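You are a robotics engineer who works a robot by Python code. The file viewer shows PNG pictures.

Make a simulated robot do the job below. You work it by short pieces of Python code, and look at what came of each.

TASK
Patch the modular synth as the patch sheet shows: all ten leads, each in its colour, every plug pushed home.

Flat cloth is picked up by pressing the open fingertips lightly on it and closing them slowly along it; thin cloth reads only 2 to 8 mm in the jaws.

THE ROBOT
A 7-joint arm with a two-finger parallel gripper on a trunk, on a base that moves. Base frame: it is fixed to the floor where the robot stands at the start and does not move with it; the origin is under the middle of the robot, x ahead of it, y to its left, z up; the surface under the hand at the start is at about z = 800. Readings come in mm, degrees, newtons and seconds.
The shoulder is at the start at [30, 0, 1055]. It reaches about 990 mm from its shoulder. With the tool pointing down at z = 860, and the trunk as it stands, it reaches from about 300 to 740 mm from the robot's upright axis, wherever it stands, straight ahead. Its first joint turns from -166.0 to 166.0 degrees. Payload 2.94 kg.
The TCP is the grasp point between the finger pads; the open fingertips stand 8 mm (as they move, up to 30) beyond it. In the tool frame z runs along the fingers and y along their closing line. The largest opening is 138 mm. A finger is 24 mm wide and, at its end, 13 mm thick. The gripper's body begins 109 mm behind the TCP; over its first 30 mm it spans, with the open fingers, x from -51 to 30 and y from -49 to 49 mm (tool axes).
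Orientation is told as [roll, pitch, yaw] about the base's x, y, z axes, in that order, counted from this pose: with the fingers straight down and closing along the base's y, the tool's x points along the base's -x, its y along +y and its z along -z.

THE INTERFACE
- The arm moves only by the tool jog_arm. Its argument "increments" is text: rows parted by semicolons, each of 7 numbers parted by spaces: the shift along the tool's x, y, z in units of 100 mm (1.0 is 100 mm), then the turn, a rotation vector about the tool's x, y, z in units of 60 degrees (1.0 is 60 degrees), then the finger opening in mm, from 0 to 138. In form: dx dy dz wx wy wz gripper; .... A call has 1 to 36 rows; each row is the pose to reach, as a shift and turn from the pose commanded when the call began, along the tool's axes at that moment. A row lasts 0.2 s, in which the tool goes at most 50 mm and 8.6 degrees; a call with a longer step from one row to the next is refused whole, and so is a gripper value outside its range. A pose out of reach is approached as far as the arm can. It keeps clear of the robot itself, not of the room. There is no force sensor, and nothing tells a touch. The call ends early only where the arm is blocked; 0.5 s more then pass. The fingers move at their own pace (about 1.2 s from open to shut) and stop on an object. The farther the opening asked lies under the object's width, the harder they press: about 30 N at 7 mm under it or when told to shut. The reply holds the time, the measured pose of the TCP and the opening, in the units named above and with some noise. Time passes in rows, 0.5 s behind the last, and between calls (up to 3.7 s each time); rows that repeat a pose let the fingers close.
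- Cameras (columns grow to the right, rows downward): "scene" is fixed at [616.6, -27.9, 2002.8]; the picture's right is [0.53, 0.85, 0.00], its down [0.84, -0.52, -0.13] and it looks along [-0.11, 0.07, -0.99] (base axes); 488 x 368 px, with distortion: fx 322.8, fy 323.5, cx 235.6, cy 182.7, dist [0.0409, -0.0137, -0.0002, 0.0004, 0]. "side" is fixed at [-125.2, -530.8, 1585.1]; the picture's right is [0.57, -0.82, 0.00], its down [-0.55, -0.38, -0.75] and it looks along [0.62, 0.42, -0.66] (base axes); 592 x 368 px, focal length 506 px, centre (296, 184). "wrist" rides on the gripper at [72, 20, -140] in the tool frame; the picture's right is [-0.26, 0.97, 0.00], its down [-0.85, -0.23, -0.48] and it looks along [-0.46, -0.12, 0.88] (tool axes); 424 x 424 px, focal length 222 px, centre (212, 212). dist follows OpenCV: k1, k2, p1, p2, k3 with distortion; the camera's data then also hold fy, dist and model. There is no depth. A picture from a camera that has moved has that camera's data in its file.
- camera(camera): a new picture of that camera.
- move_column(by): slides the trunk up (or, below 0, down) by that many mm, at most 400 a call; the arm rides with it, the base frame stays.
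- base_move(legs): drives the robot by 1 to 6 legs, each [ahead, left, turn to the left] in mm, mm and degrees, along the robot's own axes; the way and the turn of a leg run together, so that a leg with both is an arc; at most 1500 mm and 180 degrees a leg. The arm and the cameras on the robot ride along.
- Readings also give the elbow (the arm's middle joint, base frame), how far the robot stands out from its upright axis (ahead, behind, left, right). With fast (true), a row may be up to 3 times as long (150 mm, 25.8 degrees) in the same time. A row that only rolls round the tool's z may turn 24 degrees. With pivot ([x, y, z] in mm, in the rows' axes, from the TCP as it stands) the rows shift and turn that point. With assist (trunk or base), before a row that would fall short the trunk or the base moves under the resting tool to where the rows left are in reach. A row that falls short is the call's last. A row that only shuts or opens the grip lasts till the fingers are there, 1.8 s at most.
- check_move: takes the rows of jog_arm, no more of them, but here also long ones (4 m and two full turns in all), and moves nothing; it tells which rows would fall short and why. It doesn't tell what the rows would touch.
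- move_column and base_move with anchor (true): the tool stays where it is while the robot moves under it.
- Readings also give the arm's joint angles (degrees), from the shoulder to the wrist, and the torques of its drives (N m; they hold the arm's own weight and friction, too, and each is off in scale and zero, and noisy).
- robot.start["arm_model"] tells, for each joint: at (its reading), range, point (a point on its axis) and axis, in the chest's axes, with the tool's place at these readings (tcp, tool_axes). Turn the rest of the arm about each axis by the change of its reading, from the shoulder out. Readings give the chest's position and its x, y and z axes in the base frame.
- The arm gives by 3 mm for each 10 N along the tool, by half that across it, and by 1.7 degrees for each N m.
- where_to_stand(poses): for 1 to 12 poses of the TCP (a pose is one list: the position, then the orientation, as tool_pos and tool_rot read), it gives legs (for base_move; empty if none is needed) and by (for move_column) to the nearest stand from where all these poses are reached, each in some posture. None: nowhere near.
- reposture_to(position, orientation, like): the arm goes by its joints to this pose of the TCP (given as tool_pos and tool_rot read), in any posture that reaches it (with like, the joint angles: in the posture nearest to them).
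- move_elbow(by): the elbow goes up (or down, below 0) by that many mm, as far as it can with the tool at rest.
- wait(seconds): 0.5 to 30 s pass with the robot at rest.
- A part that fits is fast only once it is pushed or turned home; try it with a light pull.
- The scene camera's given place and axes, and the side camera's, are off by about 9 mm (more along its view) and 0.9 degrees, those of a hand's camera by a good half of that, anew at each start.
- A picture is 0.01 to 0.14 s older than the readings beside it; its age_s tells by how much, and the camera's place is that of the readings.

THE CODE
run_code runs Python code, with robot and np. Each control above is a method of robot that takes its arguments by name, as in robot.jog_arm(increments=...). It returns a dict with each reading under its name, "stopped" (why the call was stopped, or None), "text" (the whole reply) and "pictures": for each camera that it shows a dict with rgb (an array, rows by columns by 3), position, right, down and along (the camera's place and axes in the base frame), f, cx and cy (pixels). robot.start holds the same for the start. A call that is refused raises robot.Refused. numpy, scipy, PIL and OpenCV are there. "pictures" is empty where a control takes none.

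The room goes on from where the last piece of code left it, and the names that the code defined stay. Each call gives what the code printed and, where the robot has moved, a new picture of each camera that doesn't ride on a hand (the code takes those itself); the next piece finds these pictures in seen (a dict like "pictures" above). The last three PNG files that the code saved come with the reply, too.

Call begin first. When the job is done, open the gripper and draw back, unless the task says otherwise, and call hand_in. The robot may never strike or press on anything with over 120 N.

Request:
begin()

```text
The code runs in /workdir/runs/start0.
clock: 0.0
tool_pos: [432.4, -17.6, 1167.6]
tool_rot: [-0.1, 0.0, 0.0]
width: 138.0
joint angles: [10.1, 2.8, 8.0, 88.3, -0.4, 88.8, -2.1]
joint torques: [-0.98, -12.33, -0.32, -9.91, 0.19, 0.09, -0.1]
elbow: [82.8, -6.0, 1412.4]
trunk travel left (down, up): [-275.0, 179.0]
robot x, y, heading: [0.9, -3.7, -0.0]
stands out: [483.0, 283.0, 283.0, 283.0]
chest position: [-0.5, 0.4, 1054.8]
chest axes: [[1.0, 0.0, 0.0], [0.0, 1.0, 0.0], [0.0, 0.0, 1.0]]
at 0 s; pictures: scene, side
```

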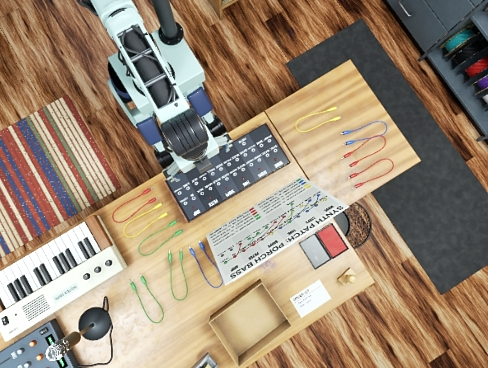

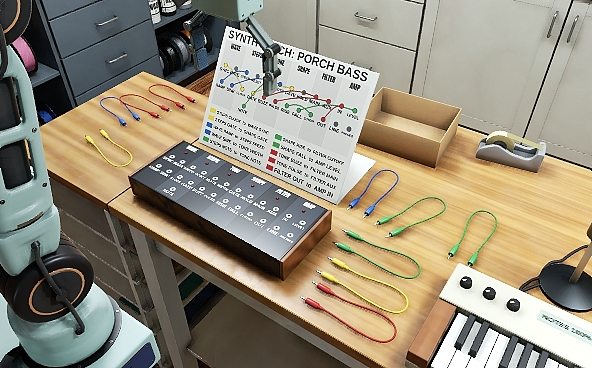

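```python
import numpy as np, cv2, json
from PIL import Image
print({k:(v if k not in('pictures',) else None) for k,v in robot.start.items()})
for k,p in robot.start['pictures'].items():
    print(k,{a:b for a,b in p.items() if a!='rgb'})
r=robot.camera(camera='wrist')
print(r['text'])
p=r['pictures']['wrist']
print({a:b for a,b in p.items() if a!='rgb'})
def save(im,name,s=1):
    im=np.asarray(im)
    if s!=1: im=cv2.resize(im,None,fx=s,fy=s,interpolation=cv2.INTER_CUBIC)
    Image.fromarray(im).save(name)
save(p['rgb'],'w.png',2)
save(robot.start['pictures']['side']['rgb'],'side.png',2.5)
save(robot.start['pictures']['scene']['rgb'],'scene.png',2.5)
```

```text
{'stopped': None, 'text': 'clock: 0.0\ntool_pos: [432.4, -17.6, 1167.6]\ntool_rot: [-0.1, 0.0, 0.0]\nwidth: 138.0\njoint angles: [10.1, 2.8, 8.0, 88.3, -0.4, 88.8, -2.1]\njoint torques: [-0.98, -12.33, -0.32, -9.91, 0.19, 0.09, -0.1]\nelbow: [82.8, -6.0, 1412.4]\ntrunk travel left (down, up): [-275.0, 179.0]\nrobot x, y, heading: [0.9, -3.7, -0.0]\nstands out: [483.0, 283.0, 283.0, 283.0]\nchest position: [-0.5, 0.4, 1054.8]\nchest axes: [[1.0, 0.0, 0.0], [0.0, 1.0, 0.0], [0.0, 0.0, 1.0]]', 'clock': 0.0, 'tool_pos': [432.4, -17.6, 1167.6], 'tool_rot': [-0.1, 0.0, 0.0], 'width': 138.0, 'joint angles': [10.1, 2.8, 8.0, 88.3, -0.4, 88.8, -2.1], 'joint torques': [-0.98, -12.33, -0.32, -9.91, 0.19, 0.09, -0.1], 'elbow': [82.8, -6.0, 1412.4], 'trunk travel left (down, up)': [-275.0, 179.0], 'robot x, y, heading': [0.9, -3.7, -0.0], 'stands out': [483.0, 283.0, 283.0, 283.0], 'chest position': [-0.5, 0.4, 1054.8], 'chest axes': [[1.0, 0.0, 0.0], [0.0, 1.0, 0.0], [0.0, 0.0, 1.0]], 'pictures': None, 'arm_model': {'at': [10.06, 2.85, 7.96, 88.35, -0.4, 88.83, -2.1], 'range': [[-164.0, 164.0], [-84.0, 118.0], [-147.0, 147.0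], [2.0, 147.0], [-164.0, 164.0], [-115.0, 115.0], [-172.0, 172.0]], 'point': [[30.0, 0.0, -140.0], [30.0, 0.0, 0.0], [35.3, -0.9, 107.9], [81.7, -4.4, 357.9], [194.3, -8.7, 389.8], [432.1, -17.4, 384.9], [432.1, -17.4, 314.9]], 'axis': [[0.0, 0.0, -1.0], [0.1746, 0.9846, 0.0], [0.0489, -0.0087, 0.9988], [0.0367, 0.9993, 0.0069], [0.9991, -0.0366, -0.0203], [0.0366, 0.9993, -0.0001], [0.0001, -0.0001, -1.0]], 'slides': [False, False, False, False, False, False, False], 'tcp': [432.1, -17.5, 112.9], 'tool_axes': [[-1.0, -0.0001, -0.0001], [-0.0001, 1.0, -0.0001], [0.0001, -0.0001, -1.0]]}}
scene {'position': array([ 616.6,  -27.9, 2002.8]), 'right': array([0.5278, 0.8494, 0.    ]), 'down': array([ 0.8426, -0.5236, -0.1255]), 'along': array([-0.1066,  0.0662, -0.9921]), 'f': 322.8, 'cx': 235.6, 'cy': 182.7, 'fy': 323.5, 'dist': array([ 0.0409, -0.0137, -0.0002,  0.0004,  0.    ]), 'model': 'radial', 'age_s': 0.019}
wrist {'position': array([ 359.6,    1.4, 1309.4]), 'right': array([2.617e-01, 9.652e-01, 2.000e-04]), 'down': array([ 0.849 , -0.2303,  0.4756]), 'along': array([ 0.459 , -0.1243, -0.8797]), 'f': 222.5, 'cx': 212.0, 'cy': 212.0, 'age_s': 0.022}
side {'position': array([-125.2, -530.8, 1585.1]), 'right': array([ 0.5664, -0.8242,  0.    ]), 'down': array([-0.5459, -0.3751, -0.7492]), 'along': array([ 0.6174,  0.4243, -0.6624]), 'f': 505.5, 'cx': 296.0, 'cy': 184.0, 'age_s': 0.033}
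taken
{'position': array([ 359.6,    1.4, 1309.4]), 'right': array([2.617e-01, 9.652e-01, 2.000e-04]), 'down': array([ 0.849 , -0.2303,  0.4756]), 'along': array([ 0.459 , -0.1243, -0.8797]), 'f': 222.5, 'cx': 212.0, 'cy': 212.0, 'age_s': 0.022}
at 0 s; pictures: w.png, side.png, scene.png
```

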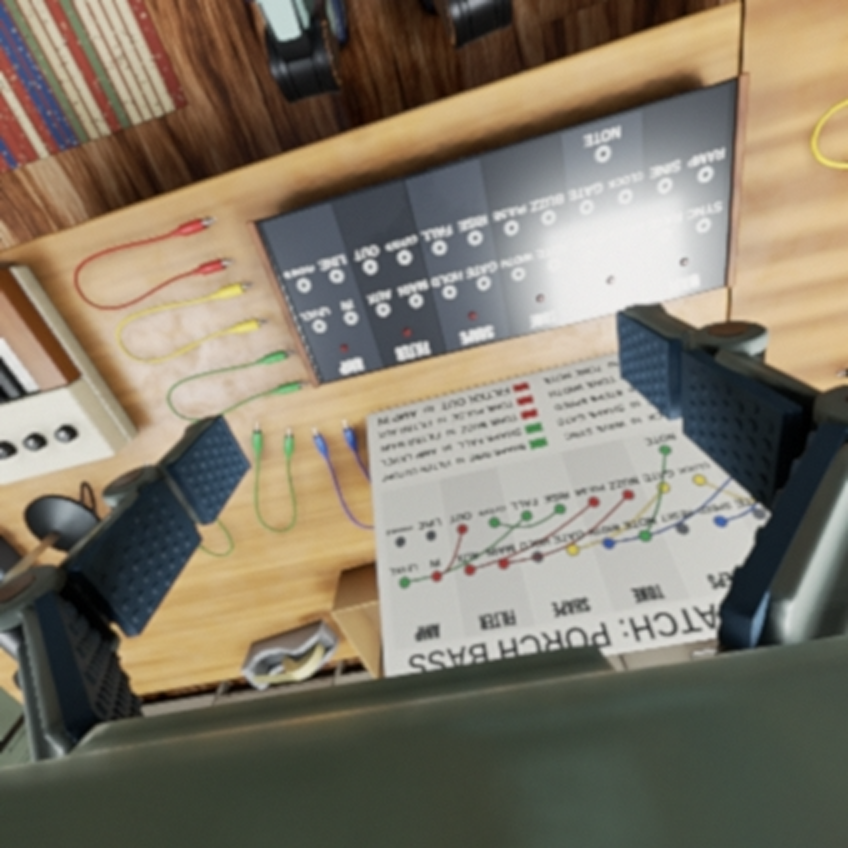

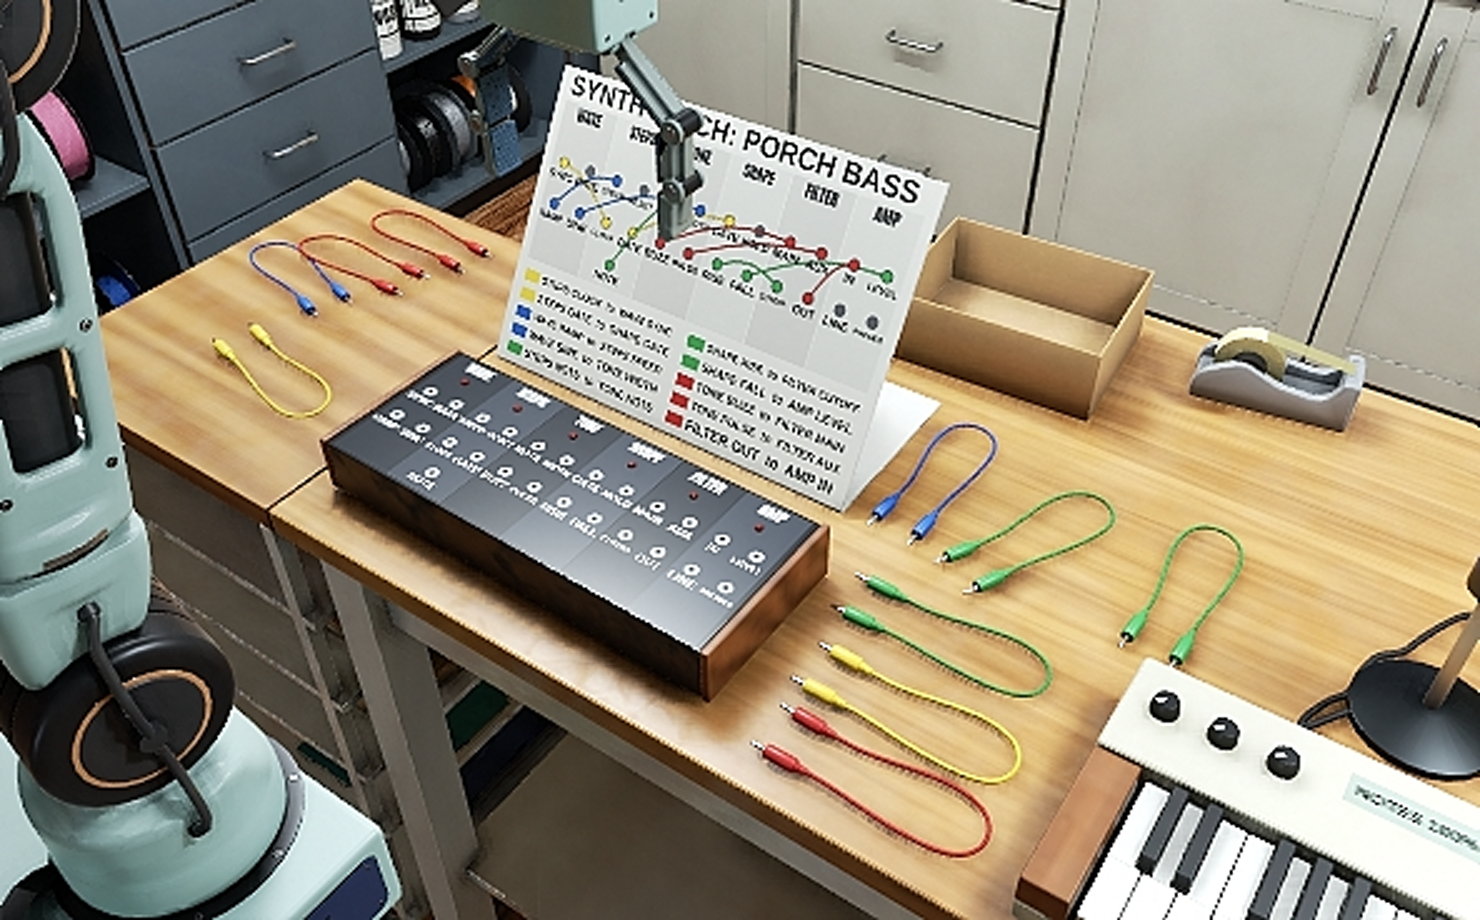

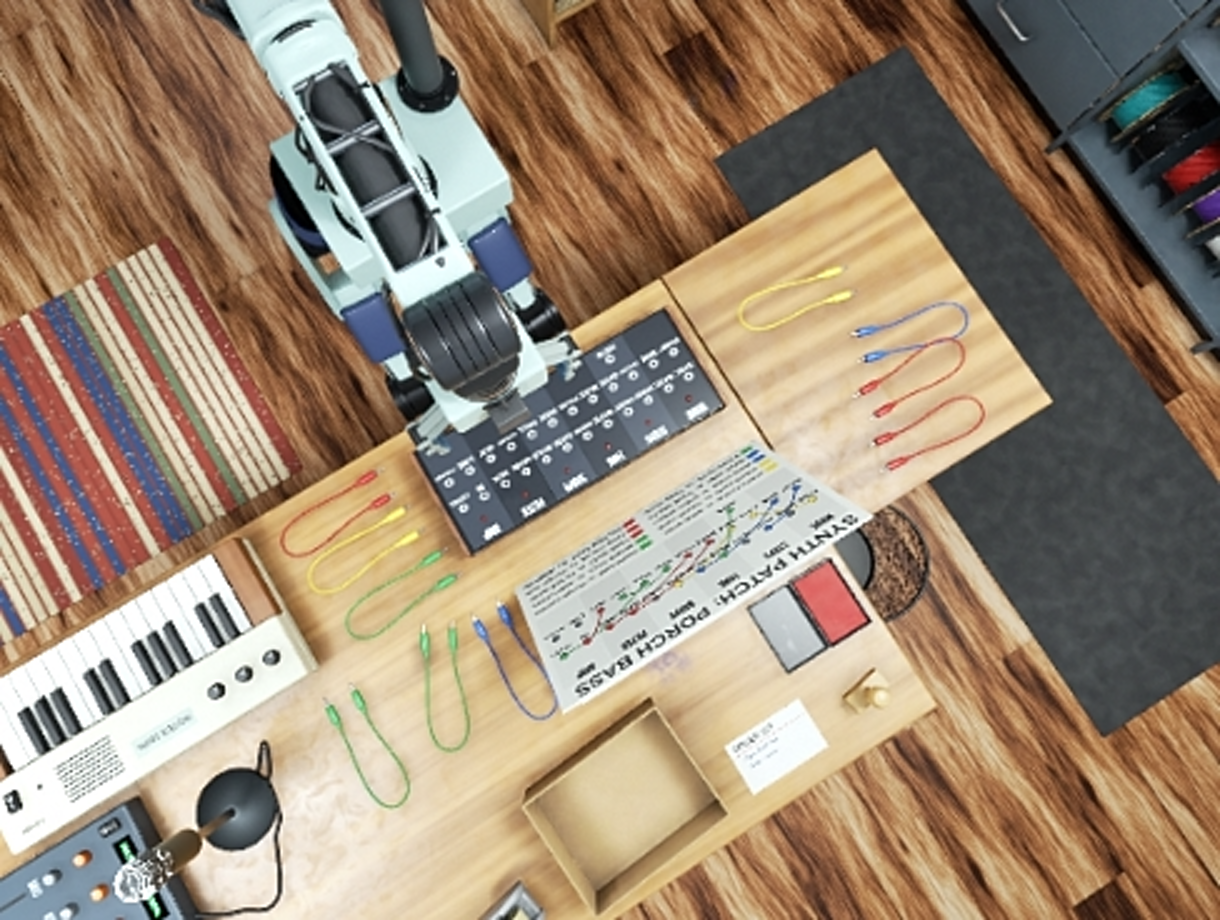

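```python
import os
print(os.cpu_count())
from scipy.spatial.transform import Rotation as Rot
from scipy.optimize import least_squares
np.set_printoptions(precision=2,suppress=True,linewidth=160)
R0=np.diag([-1.,1,-1])
def Rof(rot): return Rot.from_euler('xyz',rot,degrees=True).as_matrix()@R0
def rotof(R): return Rot.from_matrix(R@R0).as_euler('xyz',degrees=True)
def camR(p): 
    M=np.array([p['right'],p['down'],p['along']]).T
    u,s,vt=np.linalg.svd(M); return u@vt
def Kof(p): return np.array([[p['f'],0,p['cx']],[0,p.get('fy',p['f']),p['cy']],[0,0,1.]])
def ray(p,uv):
    if 'dist' in p:
        q=cv2.undistortPoints(np.array([[uv]],float),Kof(p),np.array(p['dist']))[0,0]
    else: q=[(uv[0]-p['cx'])/p['f'],(uv[1]-p['cy'])/p['f']]
    d=camR(p)@np.array([q[0],q[1],1.]); return d/np.linalg.norm(d)
def onz(p,uv,z):
    d=ray(p,uv); o=np.array(p['position']); return o+d*(z-o[2])/d[2]
def proj(p,X):
    X=np.atleast_2d(X); c=(X-p['position'])@camR(p)
    if 'dist' in p:
        return cv2.projectPoints(c,np.zeros(3),np.zeros(3),Kof(p),np.array(p['dist']))[0][:,0]
    return np.c_[p['cx']+p['f']*c[:,0]/c[:,2],p['cy']+p['f']*c[:,1]/c[:,2]]
def tri(obs):
    A=np.zeros((3,3));b=np.zeros(3)
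    for p,uv in obs:
        d=ray(p,uv);M=np.eye(3)-np.outer(d,d);A+=M;b+=M@p['position']
    return np.linalg.solve(A,b)
sc=robot.start['pictures']['scene'];sd=robot.start['pictures']['side'];w0=p
for nm,a,b in [('panel near right',(412,450),(703,655)),('panel far right',(470,556),(828,528)),('panel near left',(668,306),(322,440)),('panel far left',(728,408),(460,352)),('sheet top right',(562,712),(948,183)),('sheet top left',(872,516),(567,66)),('sheet bot right',(514,588),(842,511)),('table corner',(876,148),None),('table corner2',(1052,402),(358,180))]:
    if b is None: print(nm,onz(sc,np.array(a)/2.5,800));continue
    print(nm,tri([(sc,np.array(a)/2.5),(sd,np.array(b)/2.5)]))
for nm,a in [('redR',(368,478)),('redR',(380,500)),('yelR',(395,514)),('yelR',(407,540)),('g1',(432,559)),('g1',(446,581)),('g2',(425,640)),('g2',(452,636)),('g3',(333,715)),('g3',(357,703)),('bR',(480,630)),('bR',(504,615)),('yL',(830,272)),('yL',(840,297)),('bL',(865,331)),('bL',(875,355)),('r1',(870,387)),('r1',(885,409)),('r2',(884,438)),('r2',(897,464))]:
    print(nm,onz(sc,np.array(a)/2.5,805))
```

```text
2
panel near right [ 354.36 -163.85  860.04]
panel far right [ 525.21 -169.46  855.63]
panel near left [367.19 262.63 853.33]
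panel far left [538.84 257.83 847.13]
sheet top right [ 744.49 -142.87 1063.54]
sheet top left [ 748.97  276.95 1056.83]
sheet bot right [ 594.88 -144.34  806.27]
table corner [312.01 688.83 800.  ]
table corner2 [786.64 689.84 786.41]
redR [ 341.44 -243.9   805.  ]
redR [ 379.15 -245.15  805.  ]
yelR [ 408.76 -236.73  805.  ]
yelR [ 451.14 -240.91  805.  ]
g1 [ 494.49 -223.74  805.  ]
g1 [ 532.82 -222.49  805.  ]
g2 [ 589.35 -290.94  805.  ]
g2 [ 605.19 -254.96  805.  ]
g3 [ 609.99 -454.34  805.  ]
g3 [ 613.78 -417.38  805.  ]
bR [ 619.38 -216.19  805.  ]
bR [ 619.54 -175.62  805.  ]
yL [440.98 515.67 805.  ]
yL [481.79 506.63 805.  ]
bL [545.91 508.91 805.  ]
bL [584.66 500.76 805.  ]
r1 [621.38 466.78 805.  ]
r1 [660.9  466.79 805.  ]
r2 [696.33 440.74 805.  ]
r2 [738.59 434.9  805.  ]
at 0 s; pictures: none, as the robot has not moved
```

```python
from scipy.spatial.transform import Slerp
class S: pass
S.p=np.array([432.1,-17.5,1167.7]); S.R=Rof([0,0,0]); S.g=138.; S.last=robot.start
LOG=[]
def meas(r=None):
    r=r or S.last
    return np.array(r['tool_pos']),Rof(r['tool_rot'])
def rows_for(poses):
    out=[]
    for (p,R,g) in poses:
        d=S.R.T@(np.asarray(p)-S.p)/100; w=Rot.from_matrix(S.R.T@R).as_rotvec(degrees=True)/60
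        out.append(' '.join('%.5f'%v for v in [*d,*w])+' %.2f'%g)
    return '; '.join(out)
def send(poses,**kw):
    r=None
    for i in range(0,len(poses),36):
        ch=poses[i:i+36]
        r=robot.jog_arm(increments=rows_for(ch),**kw)
        S.last=r
        S.p=np.array(ch[-1][0],float);S.R=ch[-1][1];S.g=ch[-1][2]
        pm,Rm=meas(r)
        LOG.append((r['clock'],S.p.copy(),S.R.copy(),pm,Rm,r['width'],r['joint angles'],r['joint torques']))
        if r['stopped'] or 'short' in r['text']:
            print('STOPPED',r['stopped'],r['text']); S.p,S.R=pm,Rm
            raise RuntimeError('stopped')
    return r
def path(p0,Ra,p1,Rb,g,step=30,astep=7):
    p0=np.asarray(p0,float);p1=np.asarray(p1,float)
    w=Rot.from_matrix(Ra.T@Rb).as_rotvec()
    n=int(max(1,np.ceil(np.linalg.norm(p1-p0)/step),np.ceil(np.degrees(np.linalg.norm(w))/astep)))
    return [(p0+(p1-p0)*k/n,Ra@Rot.from_rotvec(w*k/n).as_matrix(),g) for k in range(1,n+1)]
def go(p=None,R=None,g=None,step=30,astep=7,hold=0,**kw):
    p=S.p if p is None else np.asarray(p,float); R=S.R if R is None else R; g=S.g if g is None else g
    if np.shape(R)==(3,): R=Rof(R)
    ps=path(S.p,S.R,p,R,g,step,astep); ps+=[ps[-1]]*hold
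    return send(ps,**kw)
def st(r=None):
    r=r or S.last; pm,Rm=meas(r)
    print('t',r['clock'],'pos',pm,'rot',np.array(r['tool_rot']),'w',r['width'],'| err',pm-S.p,Rot.from_matrix(Rm@S.R.T).as_rotvec(degrees=True),'| q',r['joint angles'])
PICS=[]
def snap(name=None,s=2,cam='wrist'):
    r=robot.camera(camera=cam); p=dict(r['pictures'][cam])
    p['tp'],p['tR']=meas(); p['cp']=S.p.copy();p['cR']=S.R.copy();p['w']=S.last['width'];p['cam']=cam
    PICS.append(p); p['id']=len(PICS)-1
    if name: save(p['rgb'],name,s)
    return p
r=go([470,60,1080],[0,-15,0],hold=2); st(); print(r['text'])
p=snap(); print(p['position'],camR(p)); save(p['rgb'][::-1,::-1],'w.png',2.5)
print(robot.camera(camera='wrist').keys())
```

```text
t 1.7 pos [ 468.2   59.8 1079.7] rot [  0.1 -15.2   0.2] w 138.0 | err [-1.8 -0.2 -0.3] [ 0.1  -0.2   0.23] | q [4.3, -1.0, 13.1, 108.4, -2.4, 57.6, 9.7]
clock: 1.7
tool_pos: [468.2, 59.8, 1079.7]
tool_rot: [0.1, -15.2, 0.2]
width: 138.0
joint angles: [4.3, -1.0, 13.1, 108.4, -2.4, 57.6, 9.7]
joint torques: [-0.75, -11.96, -0.58, -10.17, 0.21, -0.67, -0.1]
elbow: [57.9, 3.8, 1415.6]
joints allow a turn about the tool's z of: [160.0, -180.0]
trunk travel left (down, up): [-275.0, 179.0]
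robot x, y, heading: [0.9, -3.7, -0.0]
stands out: [487.0, 283.0, 283.0, 283.0]
chest position: [-0.6, 0.3, 1054.8]
chest axes: [[1.0, 0.0, 0.0001], [0.0, 1.0, 0.0001], [-0.0001, -0.0001, 1.0]]
[ 364.6   77.8 1196.2] [[ 0.25  0.69  0.68]
 [ 0.97 -0.23 -0.12]
 [ 0.07  0.68 -0.73]]
dict_keys(['stopped', 'text', 'taken', 'pictures'])
at 2 s; pictures: scene, side, w.png
```

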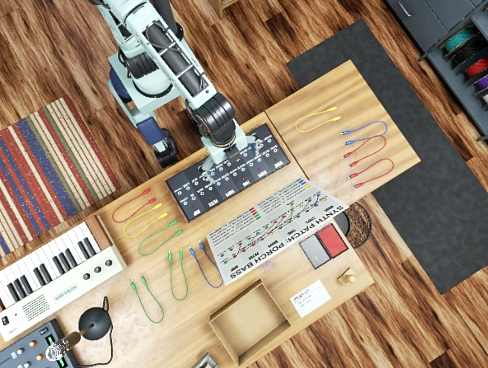

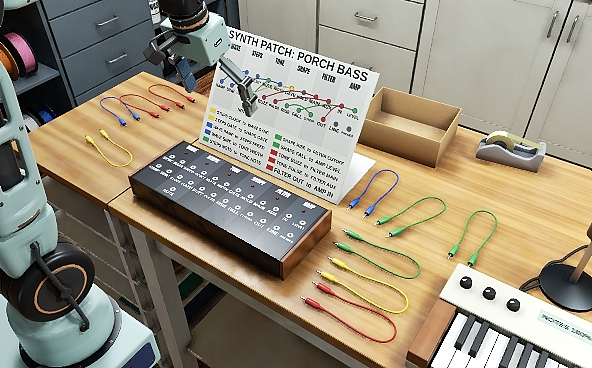

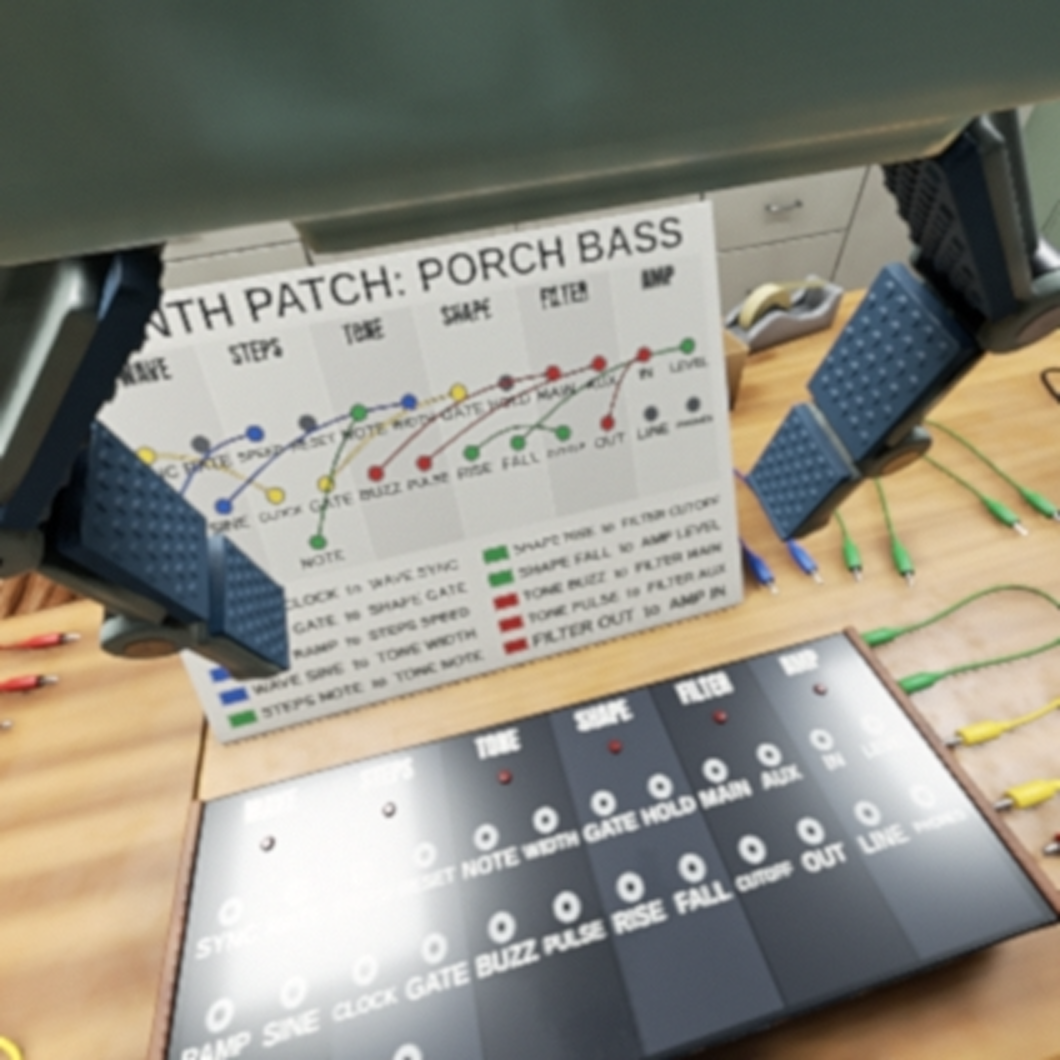

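```python
def montage(ims,cols,name,s=1):
    ims=[np.asarray(i) for i in ims]
    h=max(i.shape[0] for i in ims);w=max(i.shape[1] for i in ims)
    rows=(len(ims)+cols-1)//cols; M=np.zeros((rows*h,cols*w,3),np.uint8)
    for k,i in enumerate(ims): M[k//cols*h:k//cols*h+i.shape[0],k%cols*w:k%cols*w+i.shape[1]]=i
    save(M,name,s)
cal=[]
for pos,rot in [([450,150,960],[0,0,0]),([450,40,950],[0,10,0]),([450,-70,950],[0,0,0]),([440,-60,940],[0,0,45]),([440,60,940],[0,0,90]),([440,170,930],[0,-15,90])]:
    go(pos,rot,hold=3); st(); cal.append(snap())
montage([c['rgb'][::-1,::-1] for c in cal],3,'m.png',1.3)
```

```text
t 3.6 pos [449.8 151.4 961.1] rot [0.1 0.2 0. ] w 138.0 | err [-0.2  1.4  1.1] [ 0.1  0.2 -0. ] | q [-4.5, 16.8, 18.0, 106.1, -5.8, 58.1, 24.9]
t 5.1 pos [450.3  40.  949.2] rot [0.  9.9 0. ] w 138.0 | err [ 0.3  0.  -0.8] [ 0.  -0.1  0. ] | q [6.3, 20.8, 13.5, 102.8, -3.9, 66.8, 8.7]
t 6.6 pos [450.  -70.5 947.8] rot [0.1 0.2 0.1] w 138.0 | err [ 0.  -0.5 -2.2] [0.1 0.2 0.1] | q [17.4, 14.6, 9.1, 111.1, -2.7, 54.7, -7.1]
t 8.8 pos [440.3 -60.8 939.7] rot [-0.1  0.2 45.1] w 138.0 | err [ 0.3 -0.8 -0.3] [-0.21  0.07  0.1 ] | q [22.0, 13.7, 15.4, 114.3, -4.7, 52.6, -49.2]
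t 10.9 pos [441.4  60.9 940.9] rot [ 0.   0.1 89.9] w 138.0 | err [1.4 0.9 0.9] [-0.1  0.  -0.1] | q [14.8, 14.7, 26.7, 113.8, -8.4, 53.3, -73.8]
t 12.4 pos [440.7 170.4 927.8] rot [  0.1 -15.   89.9] w 138.0 | err [ 0.7  0.4 -2.2] [ 0.    0.1  -0.07] | q [17.0, 19.3, 35.8, 114.2, 4.6, 45.6, -76.2]
at 12 s; pictures: scene, side, m.png
```

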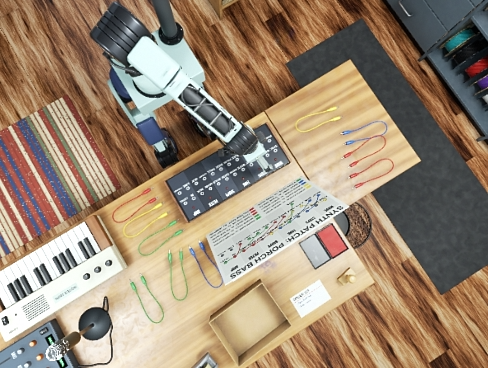

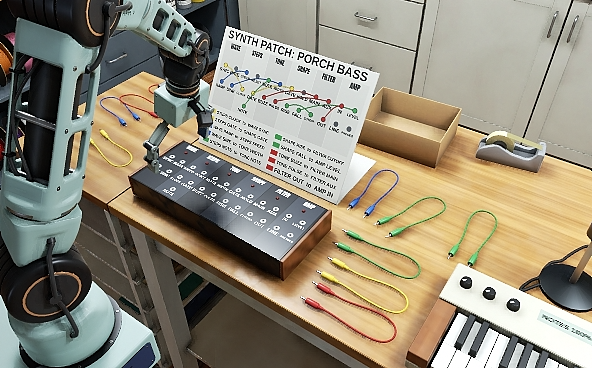

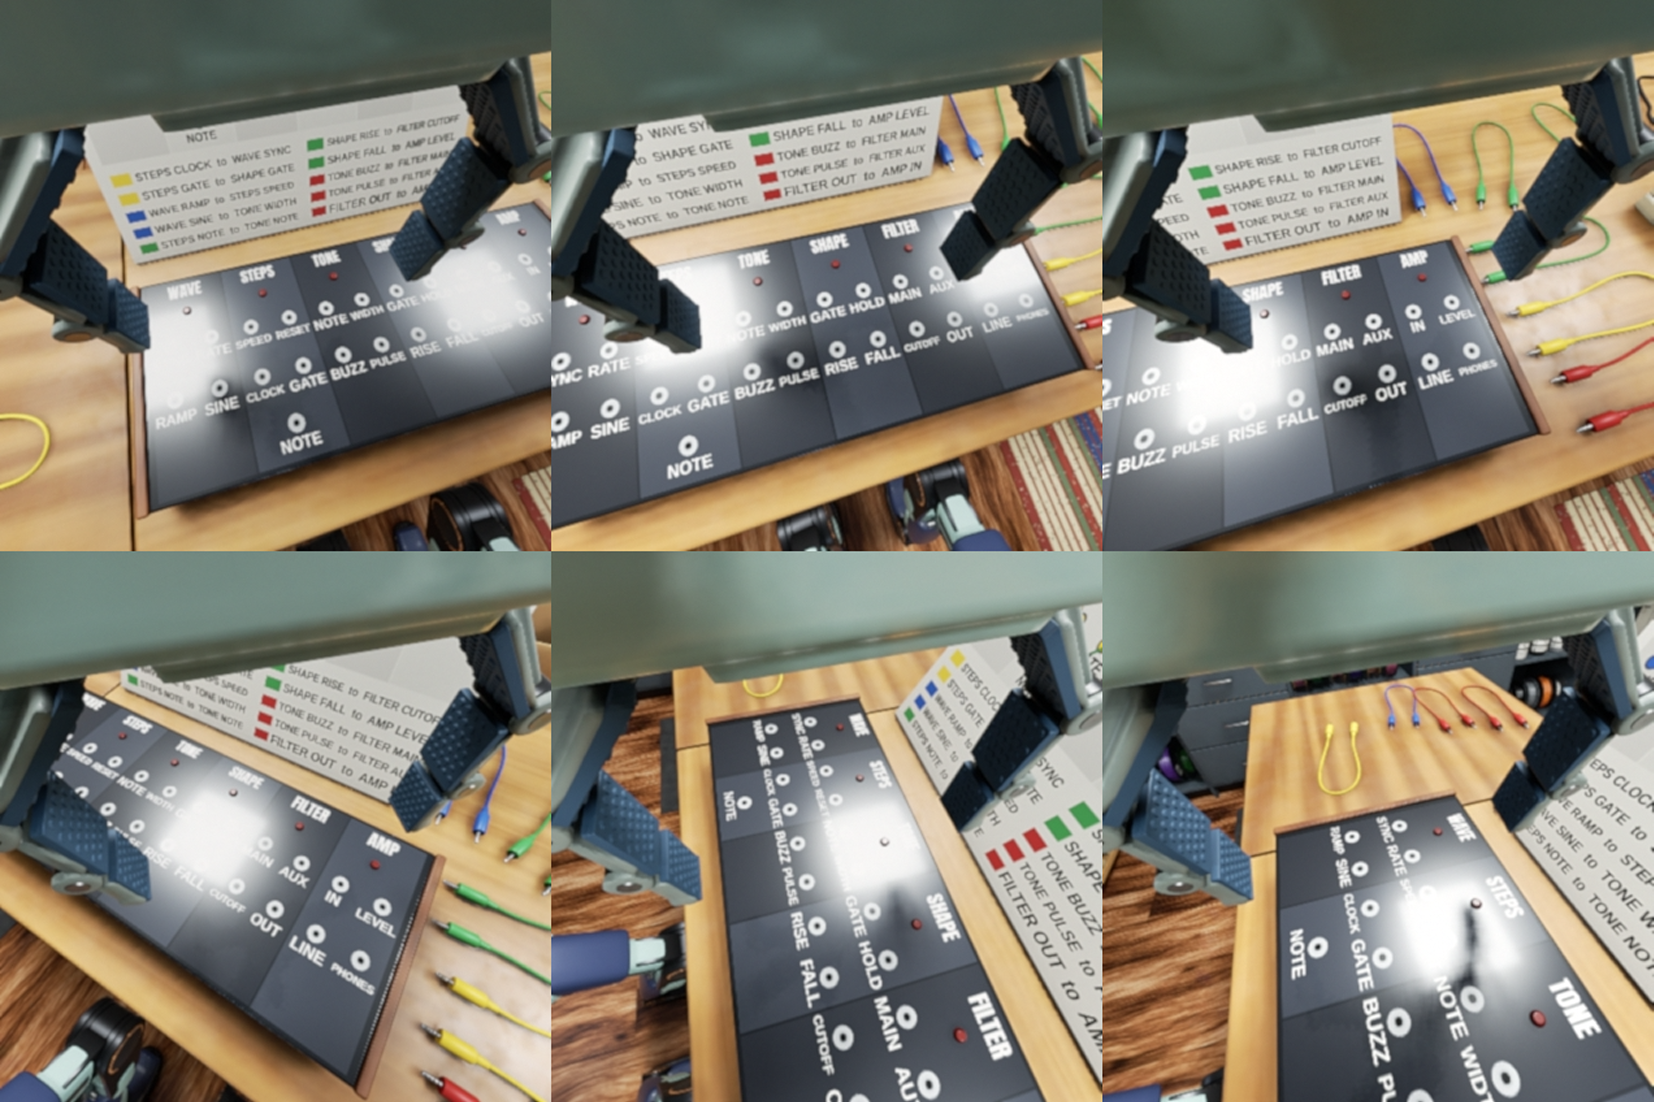

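```python
def wait(s=0.5):
    r=robot.wait(seconds=s); S.last=r; return r
for i in range(6): wait(); st()
print(S.last['text'])
for pos,rot in [([440,150,910],[0,-35,90]),([440,20,910],[0,-35,90]),([440,-90,910],[0,-35,90]),([440,-60,910],[0,-35,45]),([450,0,910],[0,-30,0]),([450,150,910],[0,-30,0]),([440,150,930],[0,0,-45]),([440,100,930],[0,10,-90]),([440,0,930],[0,-10,-90])]:
    go(pos,rot,hold=3); wait(); st(); cal.append(snap())
montage([c['rgb'][::-1,::-1] for c in cal[6:]],3,'m.png',1.1)
```

```text
t 12.9 pos [440.8 170.2 927.9] rot [  0.  -15.   89.9] w 138.0 | err [ 0.8  0.2 -2.1] [-0.  -0.  -0.1] | q [17.0, 19.3, 35.8, 114.2, 4.6, 45.6, -76.2]
t 13.4 pos [440.9 170.2 927.9] rot [  0.  -15.   89.9] w 138.0 | err [ 0.9  0.2 -2.1] [-0.  -0.  -0.1] | q [17.0, 19.3, 35.8, 114.2, 4.6, 45.6, -76.2]
t 13.9 pos [440.8 170.2 927.9] rot [  0.  -15.   89.9] w 138.0 | err [ 0.8  0.2 -2.1] [-0.  -0.  -0.1] | q [17.0, 19.3, 35.8, 114.2, 4.6, 45.6, -76.2]
t 14.4 pos [440.8 170.2 927.9] rot [  0.  -15.   89.9] w 138.0 | err [ 0.8  0.2 -2.1] [-0.  -0.  -0.1] | q [17.0, 19.3, 35.8, 114.2, 4.6, 45.6, -76.2]
t 15.0 pos [440.8 170.2 927.9] rot [  0.  -15.   89.9] w 138.0 | err [ 0.8  0.2 -2.1] [-0.  -0.  -0.1] | q [17.0, 19.3, 35.8, 114.2, 4.6, 45.6, -76.2]
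t 15.5 pos [440.8 170.2 927.9] rot [  0.  -15.   89.9] w 138.0 | err [ 0.8  0.2 -2.1] [-0.  -0.  -0.1] | q [17.0, 19.3, 35.8, 114.2, 4.6, 45.6, -76.2]
clock: 15.5
tool_pos: [440.8, 170.2, 927.9]
tool_rot: [0.0, -15.0, 89.9]
width: 138.0
joint angles: [17.0, 19.3, 35.8, 114.2, 4.6, 45.6, -76.2]
joint torques: [-0.66, -14.2, 1.48, -8.53, 0.56, -0.04, -0.11]
elbow: [175.1, -23.0, 1385.3]
trunk travel left (down, up): [-275.0, 179.0]
robot x, y, heading: [0.9, -3.7, -0.0]
stands out: [533.0, 283.0, 283.0, 283.0]
chest position: [-0.5, 0.4, 1054.7]
chest axes: [[1.0, 0.0, 0.0], [0.0, 1.0, 0.0], [0.0, 0.0, 1.0]]
t 17.2 pos [440.9 149.9 909.8] rot [  0.1 -35.1  90.1] w 138.0 | err [ 0.9 -0.1 -0.2] [0.1  0.08 0.16] | q [38.8, 27.6, 45.1, 119.2, 24.3, 41.5, -105.9]
t 19.4 pos [439.6  21.5 909.9] rot [  0.1 -35.1  90.1] w 138.0 | err [-0.4  1.5 -0.1] [0.1  0.08 0.16] | q [51.9, 29.0, 40.9, 115.1, 19.6, 52.7, -116.7]
t 21.4 pos [437.7 -89.9 910.3] rot [  0.1 -35.1  90.1] w 138.0 | err [-2.3  0.1  0.3] [0.1  0.08 0.16] | q [59.0, 33.6, 35.9, 105.6, 13.9, 62.9, -123.4]
t 24.0 pos [438.9 -60.2 910.8] rot [  0.1 -35.   45.1] w 138.0 | err [-1.1 -0.2  0.8] [0.06 0.06 0.16] | q [66.3, 16.4, 40.3, 131.6, 44.9, 33.4, -110.9]
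t 26.9 pos [450.4   0.6 911.4] rot [  0.1 -30.2   0. ] w 138.0 | err [0.4 0.6 1.4] [ 0.09 -0.2   0.05] | q [6.8, 3.2, 6.8, 141.5, -2.6, 5.2, 2.4]
t 29.1 pos [449.5 149.5 911.8] rot [  0.1 -30.2   0. ] w 138.0 | err [-0.5 -0.5  1.8] [ 0.09 -0.2   0.05] | q [-30.0, 7.8, -2.3, 135.4, -54.6, 16.2, 78.0]
t 31.9 pos [440.4 148.8 930.6] rot [  0.1   0.  -44.9] w 138.0 | err [ 0.4 -1.2  0.6] [ 0.07 -0.07  0.1 ] | q [-16.5, 17.1, 4.2, 110.6, -1.7, 52.2, 66.5]
t 34.5 pos [439.4 100.1 928.7] rot [ -0.1   9.9 -89.8] w 138.0 | err [-0.6  0.1 -1.3] [-0.1   0.1   0.22] | q [-10.3, 14.5, -3.0, 115.5, 13.8, 49.6, 88.3]
t 36.5 pos [439.8   0.8 925.3] rot [  0.2 -10.  -89.9] w 138.0 | err [-0.2  0.8 -4.7] [ 0.   -0.2   0.13] | q [-15.5, 14.6, -10.1, 116.2, -9.6, 50.6, 101.7]
at 37 s; pictures: scene, side, m.png
```

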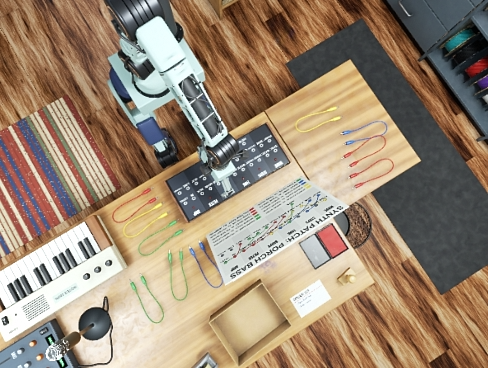

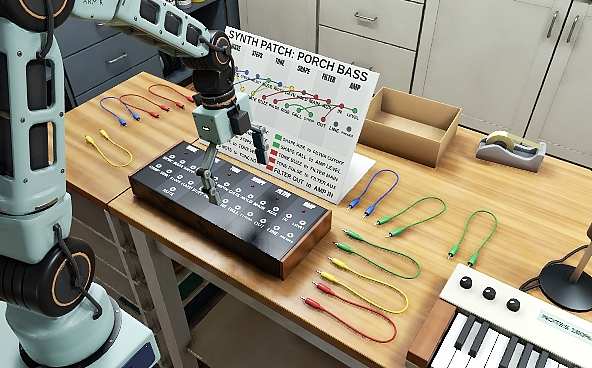

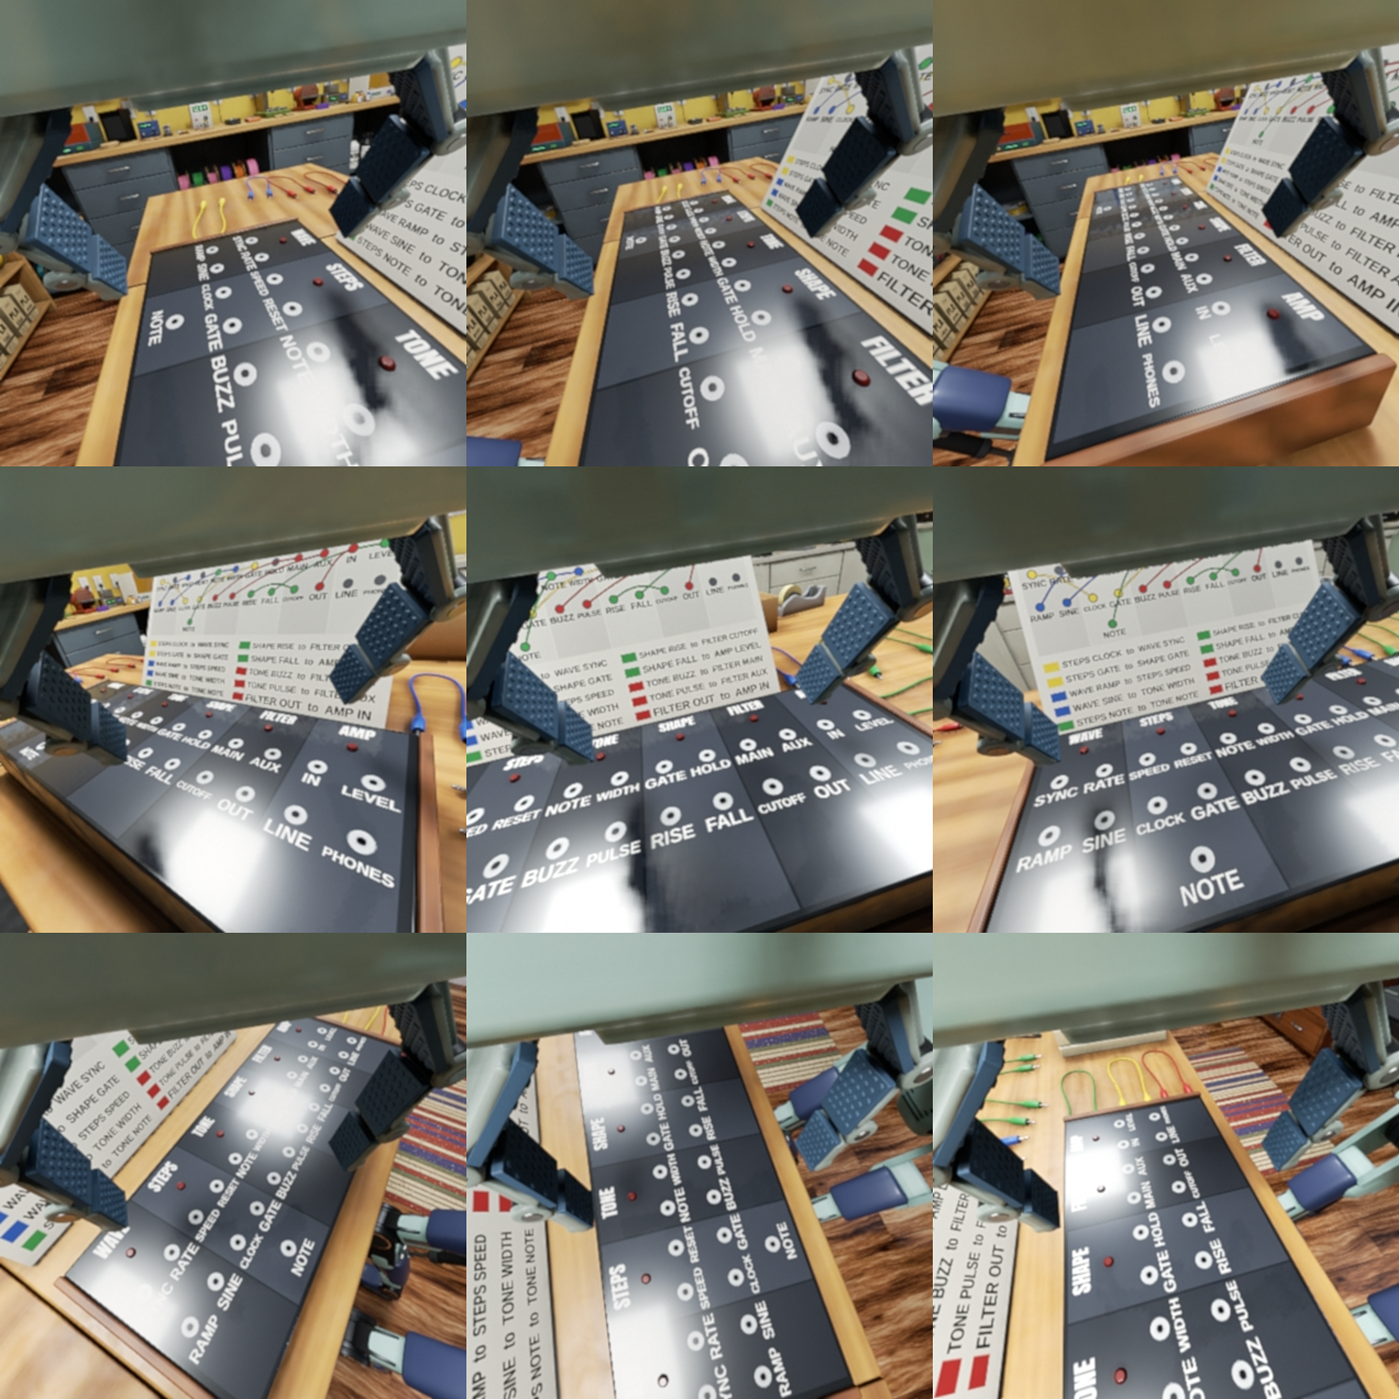

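```python
c=cal[1]
# nominal camera in tool
Ts=[(c['tR'].T@(c['position']-c['tp']),c['tR'].T@camR(c)) for c in cal]
tc0=np.mean([t[0] for t in Ts],0); Rc0=Rot.from_matrix([t[1] for t in Ts]).mean().as_matrix()
print(tc0,np.std([t[0] for t in Ts],0));print(Rc0)
CAM=dict(t=tc0.copy(),R=Rc0.copy(),f=222.5,cx=212.,cy=212.,k1=0.)
def wpose(p,C=None):
    C=C or CAM; return p['tp']+p['tR']@C['t'],p['tR']@C['R']
def cproj(c,C=None):
    C=C or CAM
    x=c[...,0]/c[...,2];y=c[...,1]/c[...,2];d=1+C['k1']*(x*x+y*y)
    return np.stack([C['cx']+C['f']*x*d,C['cy']+C['f']*y*d],-1)
def wproj(p,X,C=None):
    o,R=wpose(p,C); return cproj((np.asarray(X,float)-o)@R,C)
def tproj(X,C=None):
    C=C or CAM; return cproj((np.asarray(X,float)-C['t'])@C['R'],C)
def cray(uv,C=None):
    C=C or CAM; q=np.array([(uv[0]-C['cx'])/C['f'],(uv[1]-C['cy'])/C['f']]);q0=q.copy()
    for i in range(5): q=q0/(1+C['k1']*(q@q))
    d=np.array([q[0],q[1],1]);return d/np.linalg.norm(d)
def wray(p,uv):
    o,R=wpose(p); return o,R@cray(uv)
def wonz(p,uv,z):
    o,d=wray(p,uv); return o+d*(z-o[2])/d[2]
def rect(p,x0,x1,y0,y1,z,res=0.5,interp=cv2.INTER_CUBIC):
    # picture as the robot sees the table: up=+x, left=+y
    xs=np.arange(x1,x0-1e-6,-res);ys=np.arange(y1,y0-1e-6,-res)
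    X=np.stack(np.broadcast_arrays(xs[:,None],ys[None,:],z),-1).astype(float)
    if p.get('cam')=='wrist':
        o,R=wpose(p); cc=(X-o)@R; uv=cproj(cc); uv[cc[...,2]<10]=-10
    else: uv=proj(p,X.reshape(-1,3)).reshape(X.shape[:2]+(2,))
    return cv2.remap(p['rgb'],uv[...,0].astype(np.float32),uv[...,1].astype(np.float32),interp)
montage([rect(cal[i],340,550,-190,290,853,0.6) for i in (0,1,2,4,12,13)],2,'m.png')
```

```text
[  72.76   19.44 -139.73] [0.64 0.83 0.95]
[[-0.26 -0.85 -0.46]
 [ 0.97 -0.23 -0.12]
 [-0.   -0.48  0.88]]
at 37 s; pictures: m.png
```

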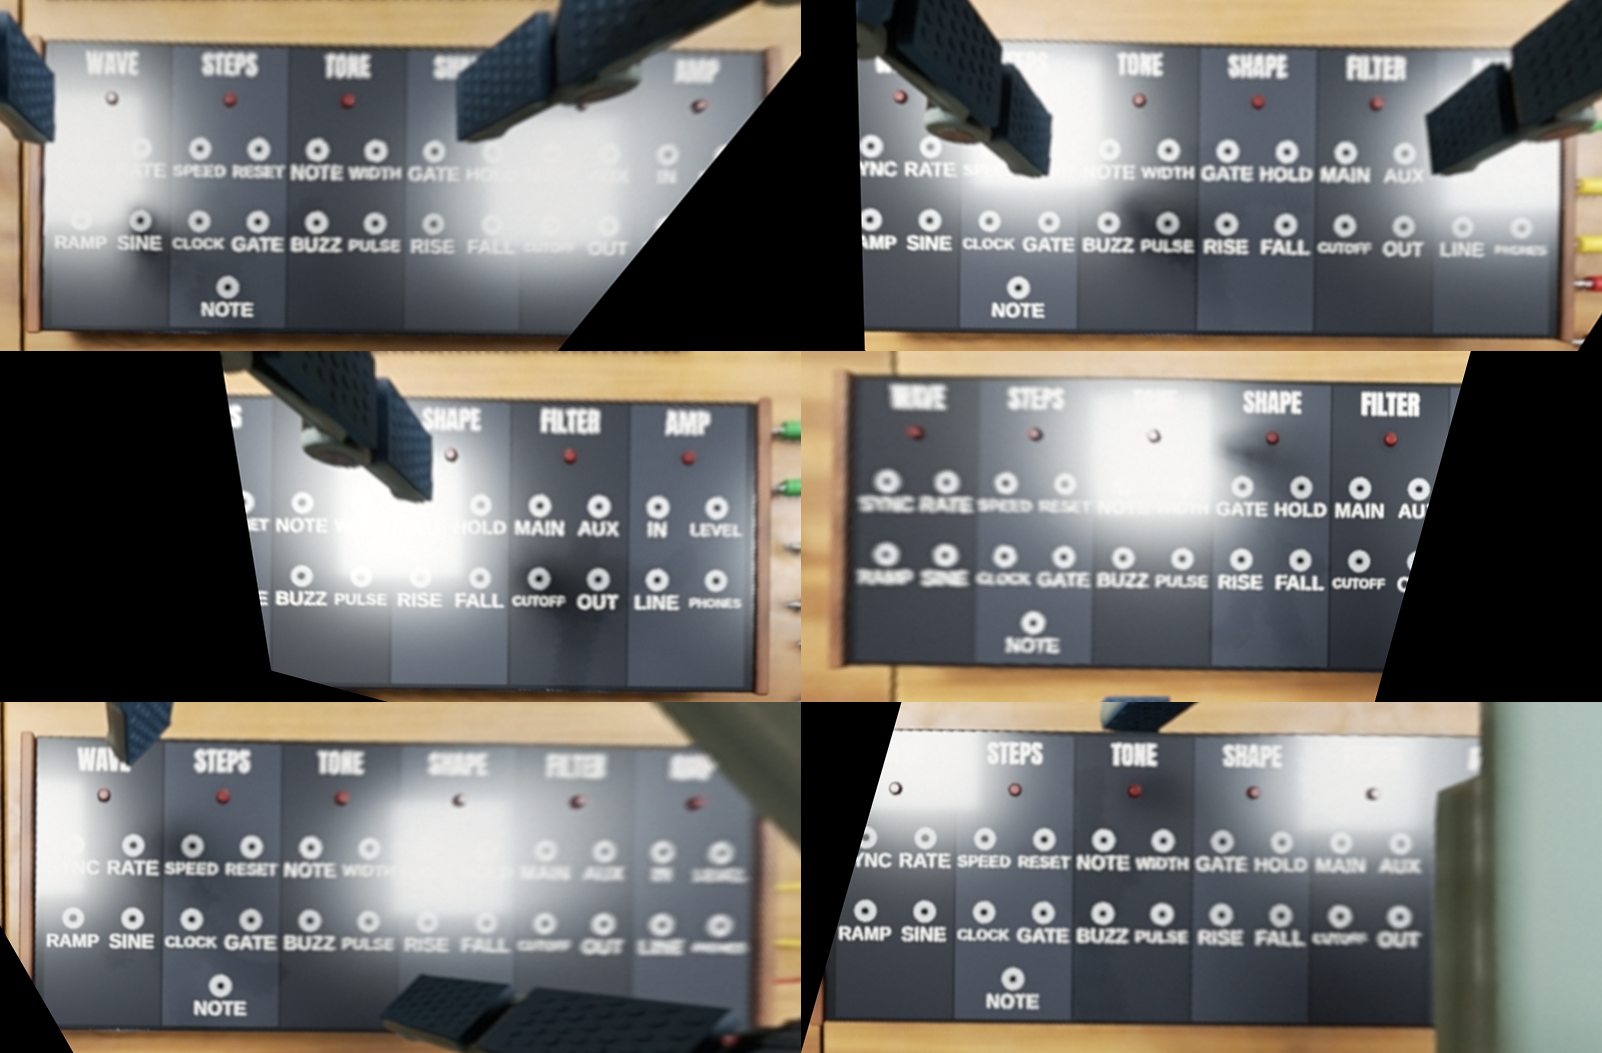

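```python
for c,t in zip(cal,Ts): print(t[0],Rot.from_matrix(Rc0.T@t[1]).as_rotvec(degrees=True),'| cmd-based',c['cR'].T@(c['position']-c['cp']),c['position'])
names=['A%d'%i for i in range(12)]+['B%d'%i for i in range(12)]+['C']
def grid(G):
    x0,y0,z0,th,dy,dx,dc=G[:7]; rx,ry=(G[7],G[8]) if len(G)>7 else (0,0)
    L=[[dx,-(i-5.5)*dy,0] for i in range(12)]+[[0,-(i-5.5)*dy,0] for i in range(12)]+[[-dc,3*dy,0]]
    return np.array(L)@Rot.from_euler('xyz',[rx,ry,th],degrees=True).as_matrix().T+[x0,y0,z0]
G=np.array([418,52,853,-0.9,35.2,44,40.])
def ringT(res,ro=7.0,ri=2.4,half=8.6,sig=0.9):
    n=int(round(half/res));g=np.arange(-n,n+1)*res;r=np.hypot(*np.meshgrid(g,g))
    from scipy.special import erf
    return (0.5*(erf((ro-r)/sig/1.414)-erf((ri-r)/sig/1.414))).astype(np.float32)
def subpk(M):
    i,j=np.unravel_index(M.argmax(),M.shape)
    if i in(0,M.shape[0]-1) or j in(0,M.shape[1]-1): return None
    di=0.5*(M[i-1,j]-M[i+1,j])/(M[i-1,j]-2*M[i,j]+M[i+1,j]);dj=0.5*(M[i,j-1]-M[i,j+1])/(M[i,j-1]-2*M[i,j]+M[i,j+1])
    return i+di,j+dj,M[i,j]
def findring(p,X,search=10,res=0.3,minc=0.85):
    T=ringT(res);n=T.shape[0]//2;h=round((n*res+search)/res)*res
    o,R=wpose(p); cc=(X-o)@R
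    if cc[2]<30: return None
    uv=cproj(cc)
    if uv.min()<10 or uv.max()>414: return None
    im=rect(p,X[0]-h,X[0]+h,X[1]-h,X[1]+h,X[2],res).astype(np.float32).mean(2)
    M=cv2.matchTemplate(im,T,cv2.TM_CCOEFF_NORMED);k=subpk(M)
    if k is None or k[2]<minc: return None
    i,j=int(round(k[0])),int(round(k[1])); pt=im[i:i+2*n+1,j:j+2*n+1]
    if np.percentile(pt,90)-np.percentile(pt,10)<55: return None
    Y=np.array([X[0]+h-(k[0]+n)*res,X[1]+h-(k[1]+n)*res,X[2]])
    return wproj(p,Y),Y,k[2]
def detect(pics,J,search=12,minc=0.8):
    obs=[]
    for p in pics:
        for j,X in enumerate(J):
            f=findring(p,X,search,minc=minc)
            if f: obs.append((p,j,f[0],f[2]))
    return obs
obs=detect(cal,grid(G));print(len(obs),[sum(o[0] is c for o in obs) for c in cal])
def unpack(x): return dict(t=tc0+x[:3],R=Rc0@Rot.from_rotvec(x[3:6],degrees=True).as_matrix(),f=222.5+x[6],cx=211.5+x[7],cy=211.5+x[8],k1=x[9])
for c in PICS:
    c['tpr'],c['tRr']=c['tp'],c['tR']
tcn=np.array([72,20,-140.])
def usemode(m):
    for c in PICS:
        if m=='read': c['tp'],c['tR']=c['tpr'],c['tRr']
        elif m=='cmd': c['tp'],c['tR']=c['cp'],c['cR']
        else: c['tR']=camR(c)@Rc0.T; c['tp']=c['position']-c['tR']@tc0
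def fit(obs,G):
    def res(x):
        C=unpack(x);J=grid(x[10:])
        return np.concatenate([wproj(p,J[j],C)-uv for p,j,uv,s in obs]+[x[6:9]*[1,2,2],[x[9]*300]])
    s=least_squares(res,np.r_[np.zeros(10),G[:7],0,0],loss='soft_l1',f_scale=0.5)
    return s.x,s.fun[:-4].reshape(-1,2)
for m in('read','cmd','cam'):
    usemode(m);x,e=fit(obs,G);print(m,x,np.median(np.hypot(*e.T)),np.sqrt((e**2).mean()))
```

```text
[  72.29   18.84 -139.82] [ 0.    0.06 -0.03] | cmd-based [  72.    20.  -141.2] [ 378.   170.  1101.2]
[  73.15   18.9  -140.52] [-0.02 -0.01  0.11] | cmd-based [  72.96   18.9  -139.65] [ 402.4   58.9 1100.2]
[  72.25   20.97 -139.81] [-0.13  0.01 -0.01] | cmd-based [  71.8   20.1 -137.9] [ 378.2  -49.9 1087.9]
[  73.     20.67 -139.28] [-0.09 -0.01  0.11] | cmd-based [  72.9    20.01 -139.2 ] [ 374.3  -97.4 1079.2]
[  72.08   19.37 -138.87] [ 0.06  0.04 -0.09] | cmd-based [  70.9   18.1 -139.9] [ 421.9  -10.9 1079.9]
[  73.33   20.46 -138.67] [-0.11  0.08 -0.04] | cmd-based [  73.48   19.7  -136.47] [ 420.3   63.7 1042.8]
[  72.89   20.69 -139.32] [-0.   -0.09  0.03] | cmd-based [  73.36   19.3  -139.14] [420.7  10.1 981.9]
[  72.89   18.59 -140.54] [ 0.03 -0.14  0.  ] | cmd-based [  71.99   18.5  -139.53] [ 421.5 -119.   983. ]
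[  73.19   18.39 -141.86] [ 0.07 -0.05 -0.08] | cmd-based [  73.21   20.2  -141.97] [ 419.8 -231.4  984.3]
[  72.44   19.79 -138.7 ] [ 0.08  0.15 -0.07] | cmd-based [  72.76   19.94 -139.94] [ 327.  -144.8  982.9]
[  72.01   18.84 -138.26] [ 0.01 -0.01  0.07] | cmd-based [  71.45   19.2  -139.05] [318.6  19.2 994.7]
[  72.55   18.85 -141.12] [0.13 0.03 0.03] | cmd-based [  72.57   18.1  -142.7 ] [315.8 168.1 997.3]
[  72.3    18.97 -139.27] [-0.06 -0.    0.1 ] | cmd-based [  71.21   18.03 -139.9 ] [ 402.4  213.1 1069.9]
[  74.61   19.33 -139.99] [-0.1   0.03  0.01] | cmd-based [  74.79   18.8  -138.52] [ 458.8  149.6 1079.4]
[  72.36   18.96 -139.93] [ 0.13 -0.09 -0.14] | cmd-based [  73.99   18.1  -135.51] [ 458.1   96.4 1050.6]
209 [11, 17, 11, 12, 17, 9, 4, 15, 13, 15, 18, 17, 19, 18, 13]
read [ -9.97   1.2    5.21  -0.04  -0.47   0.18  -0.03  -0.24   0.01   0.   424.85  52.01 857.62  -1.01  33.93  41.93  37.86   0.06   0.06] 0.6373300538410633 0.5780476308930577
cmd [-10.6    2.36   3.34   0.14  -0.95  -0.24   0.49  -1.04   0.18   0.01 424.75  51.59 857.42  -0.86  34.06  42.4   38.03  -0.28   0.6 ] 1.0343875148836759 0.8839988987554211
cam [ -9.46   0.97   4.38  -0.04  -0.26   0.1    1.47  -0.05  -0.01  -0.   425.03  52.06 857.82  -0.82  33.82  41.78  37.85   0.21   0.02] 0.48531201662751006 0.4943526426383939
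at 37 s; pictures: none, as the robot has not moved
```

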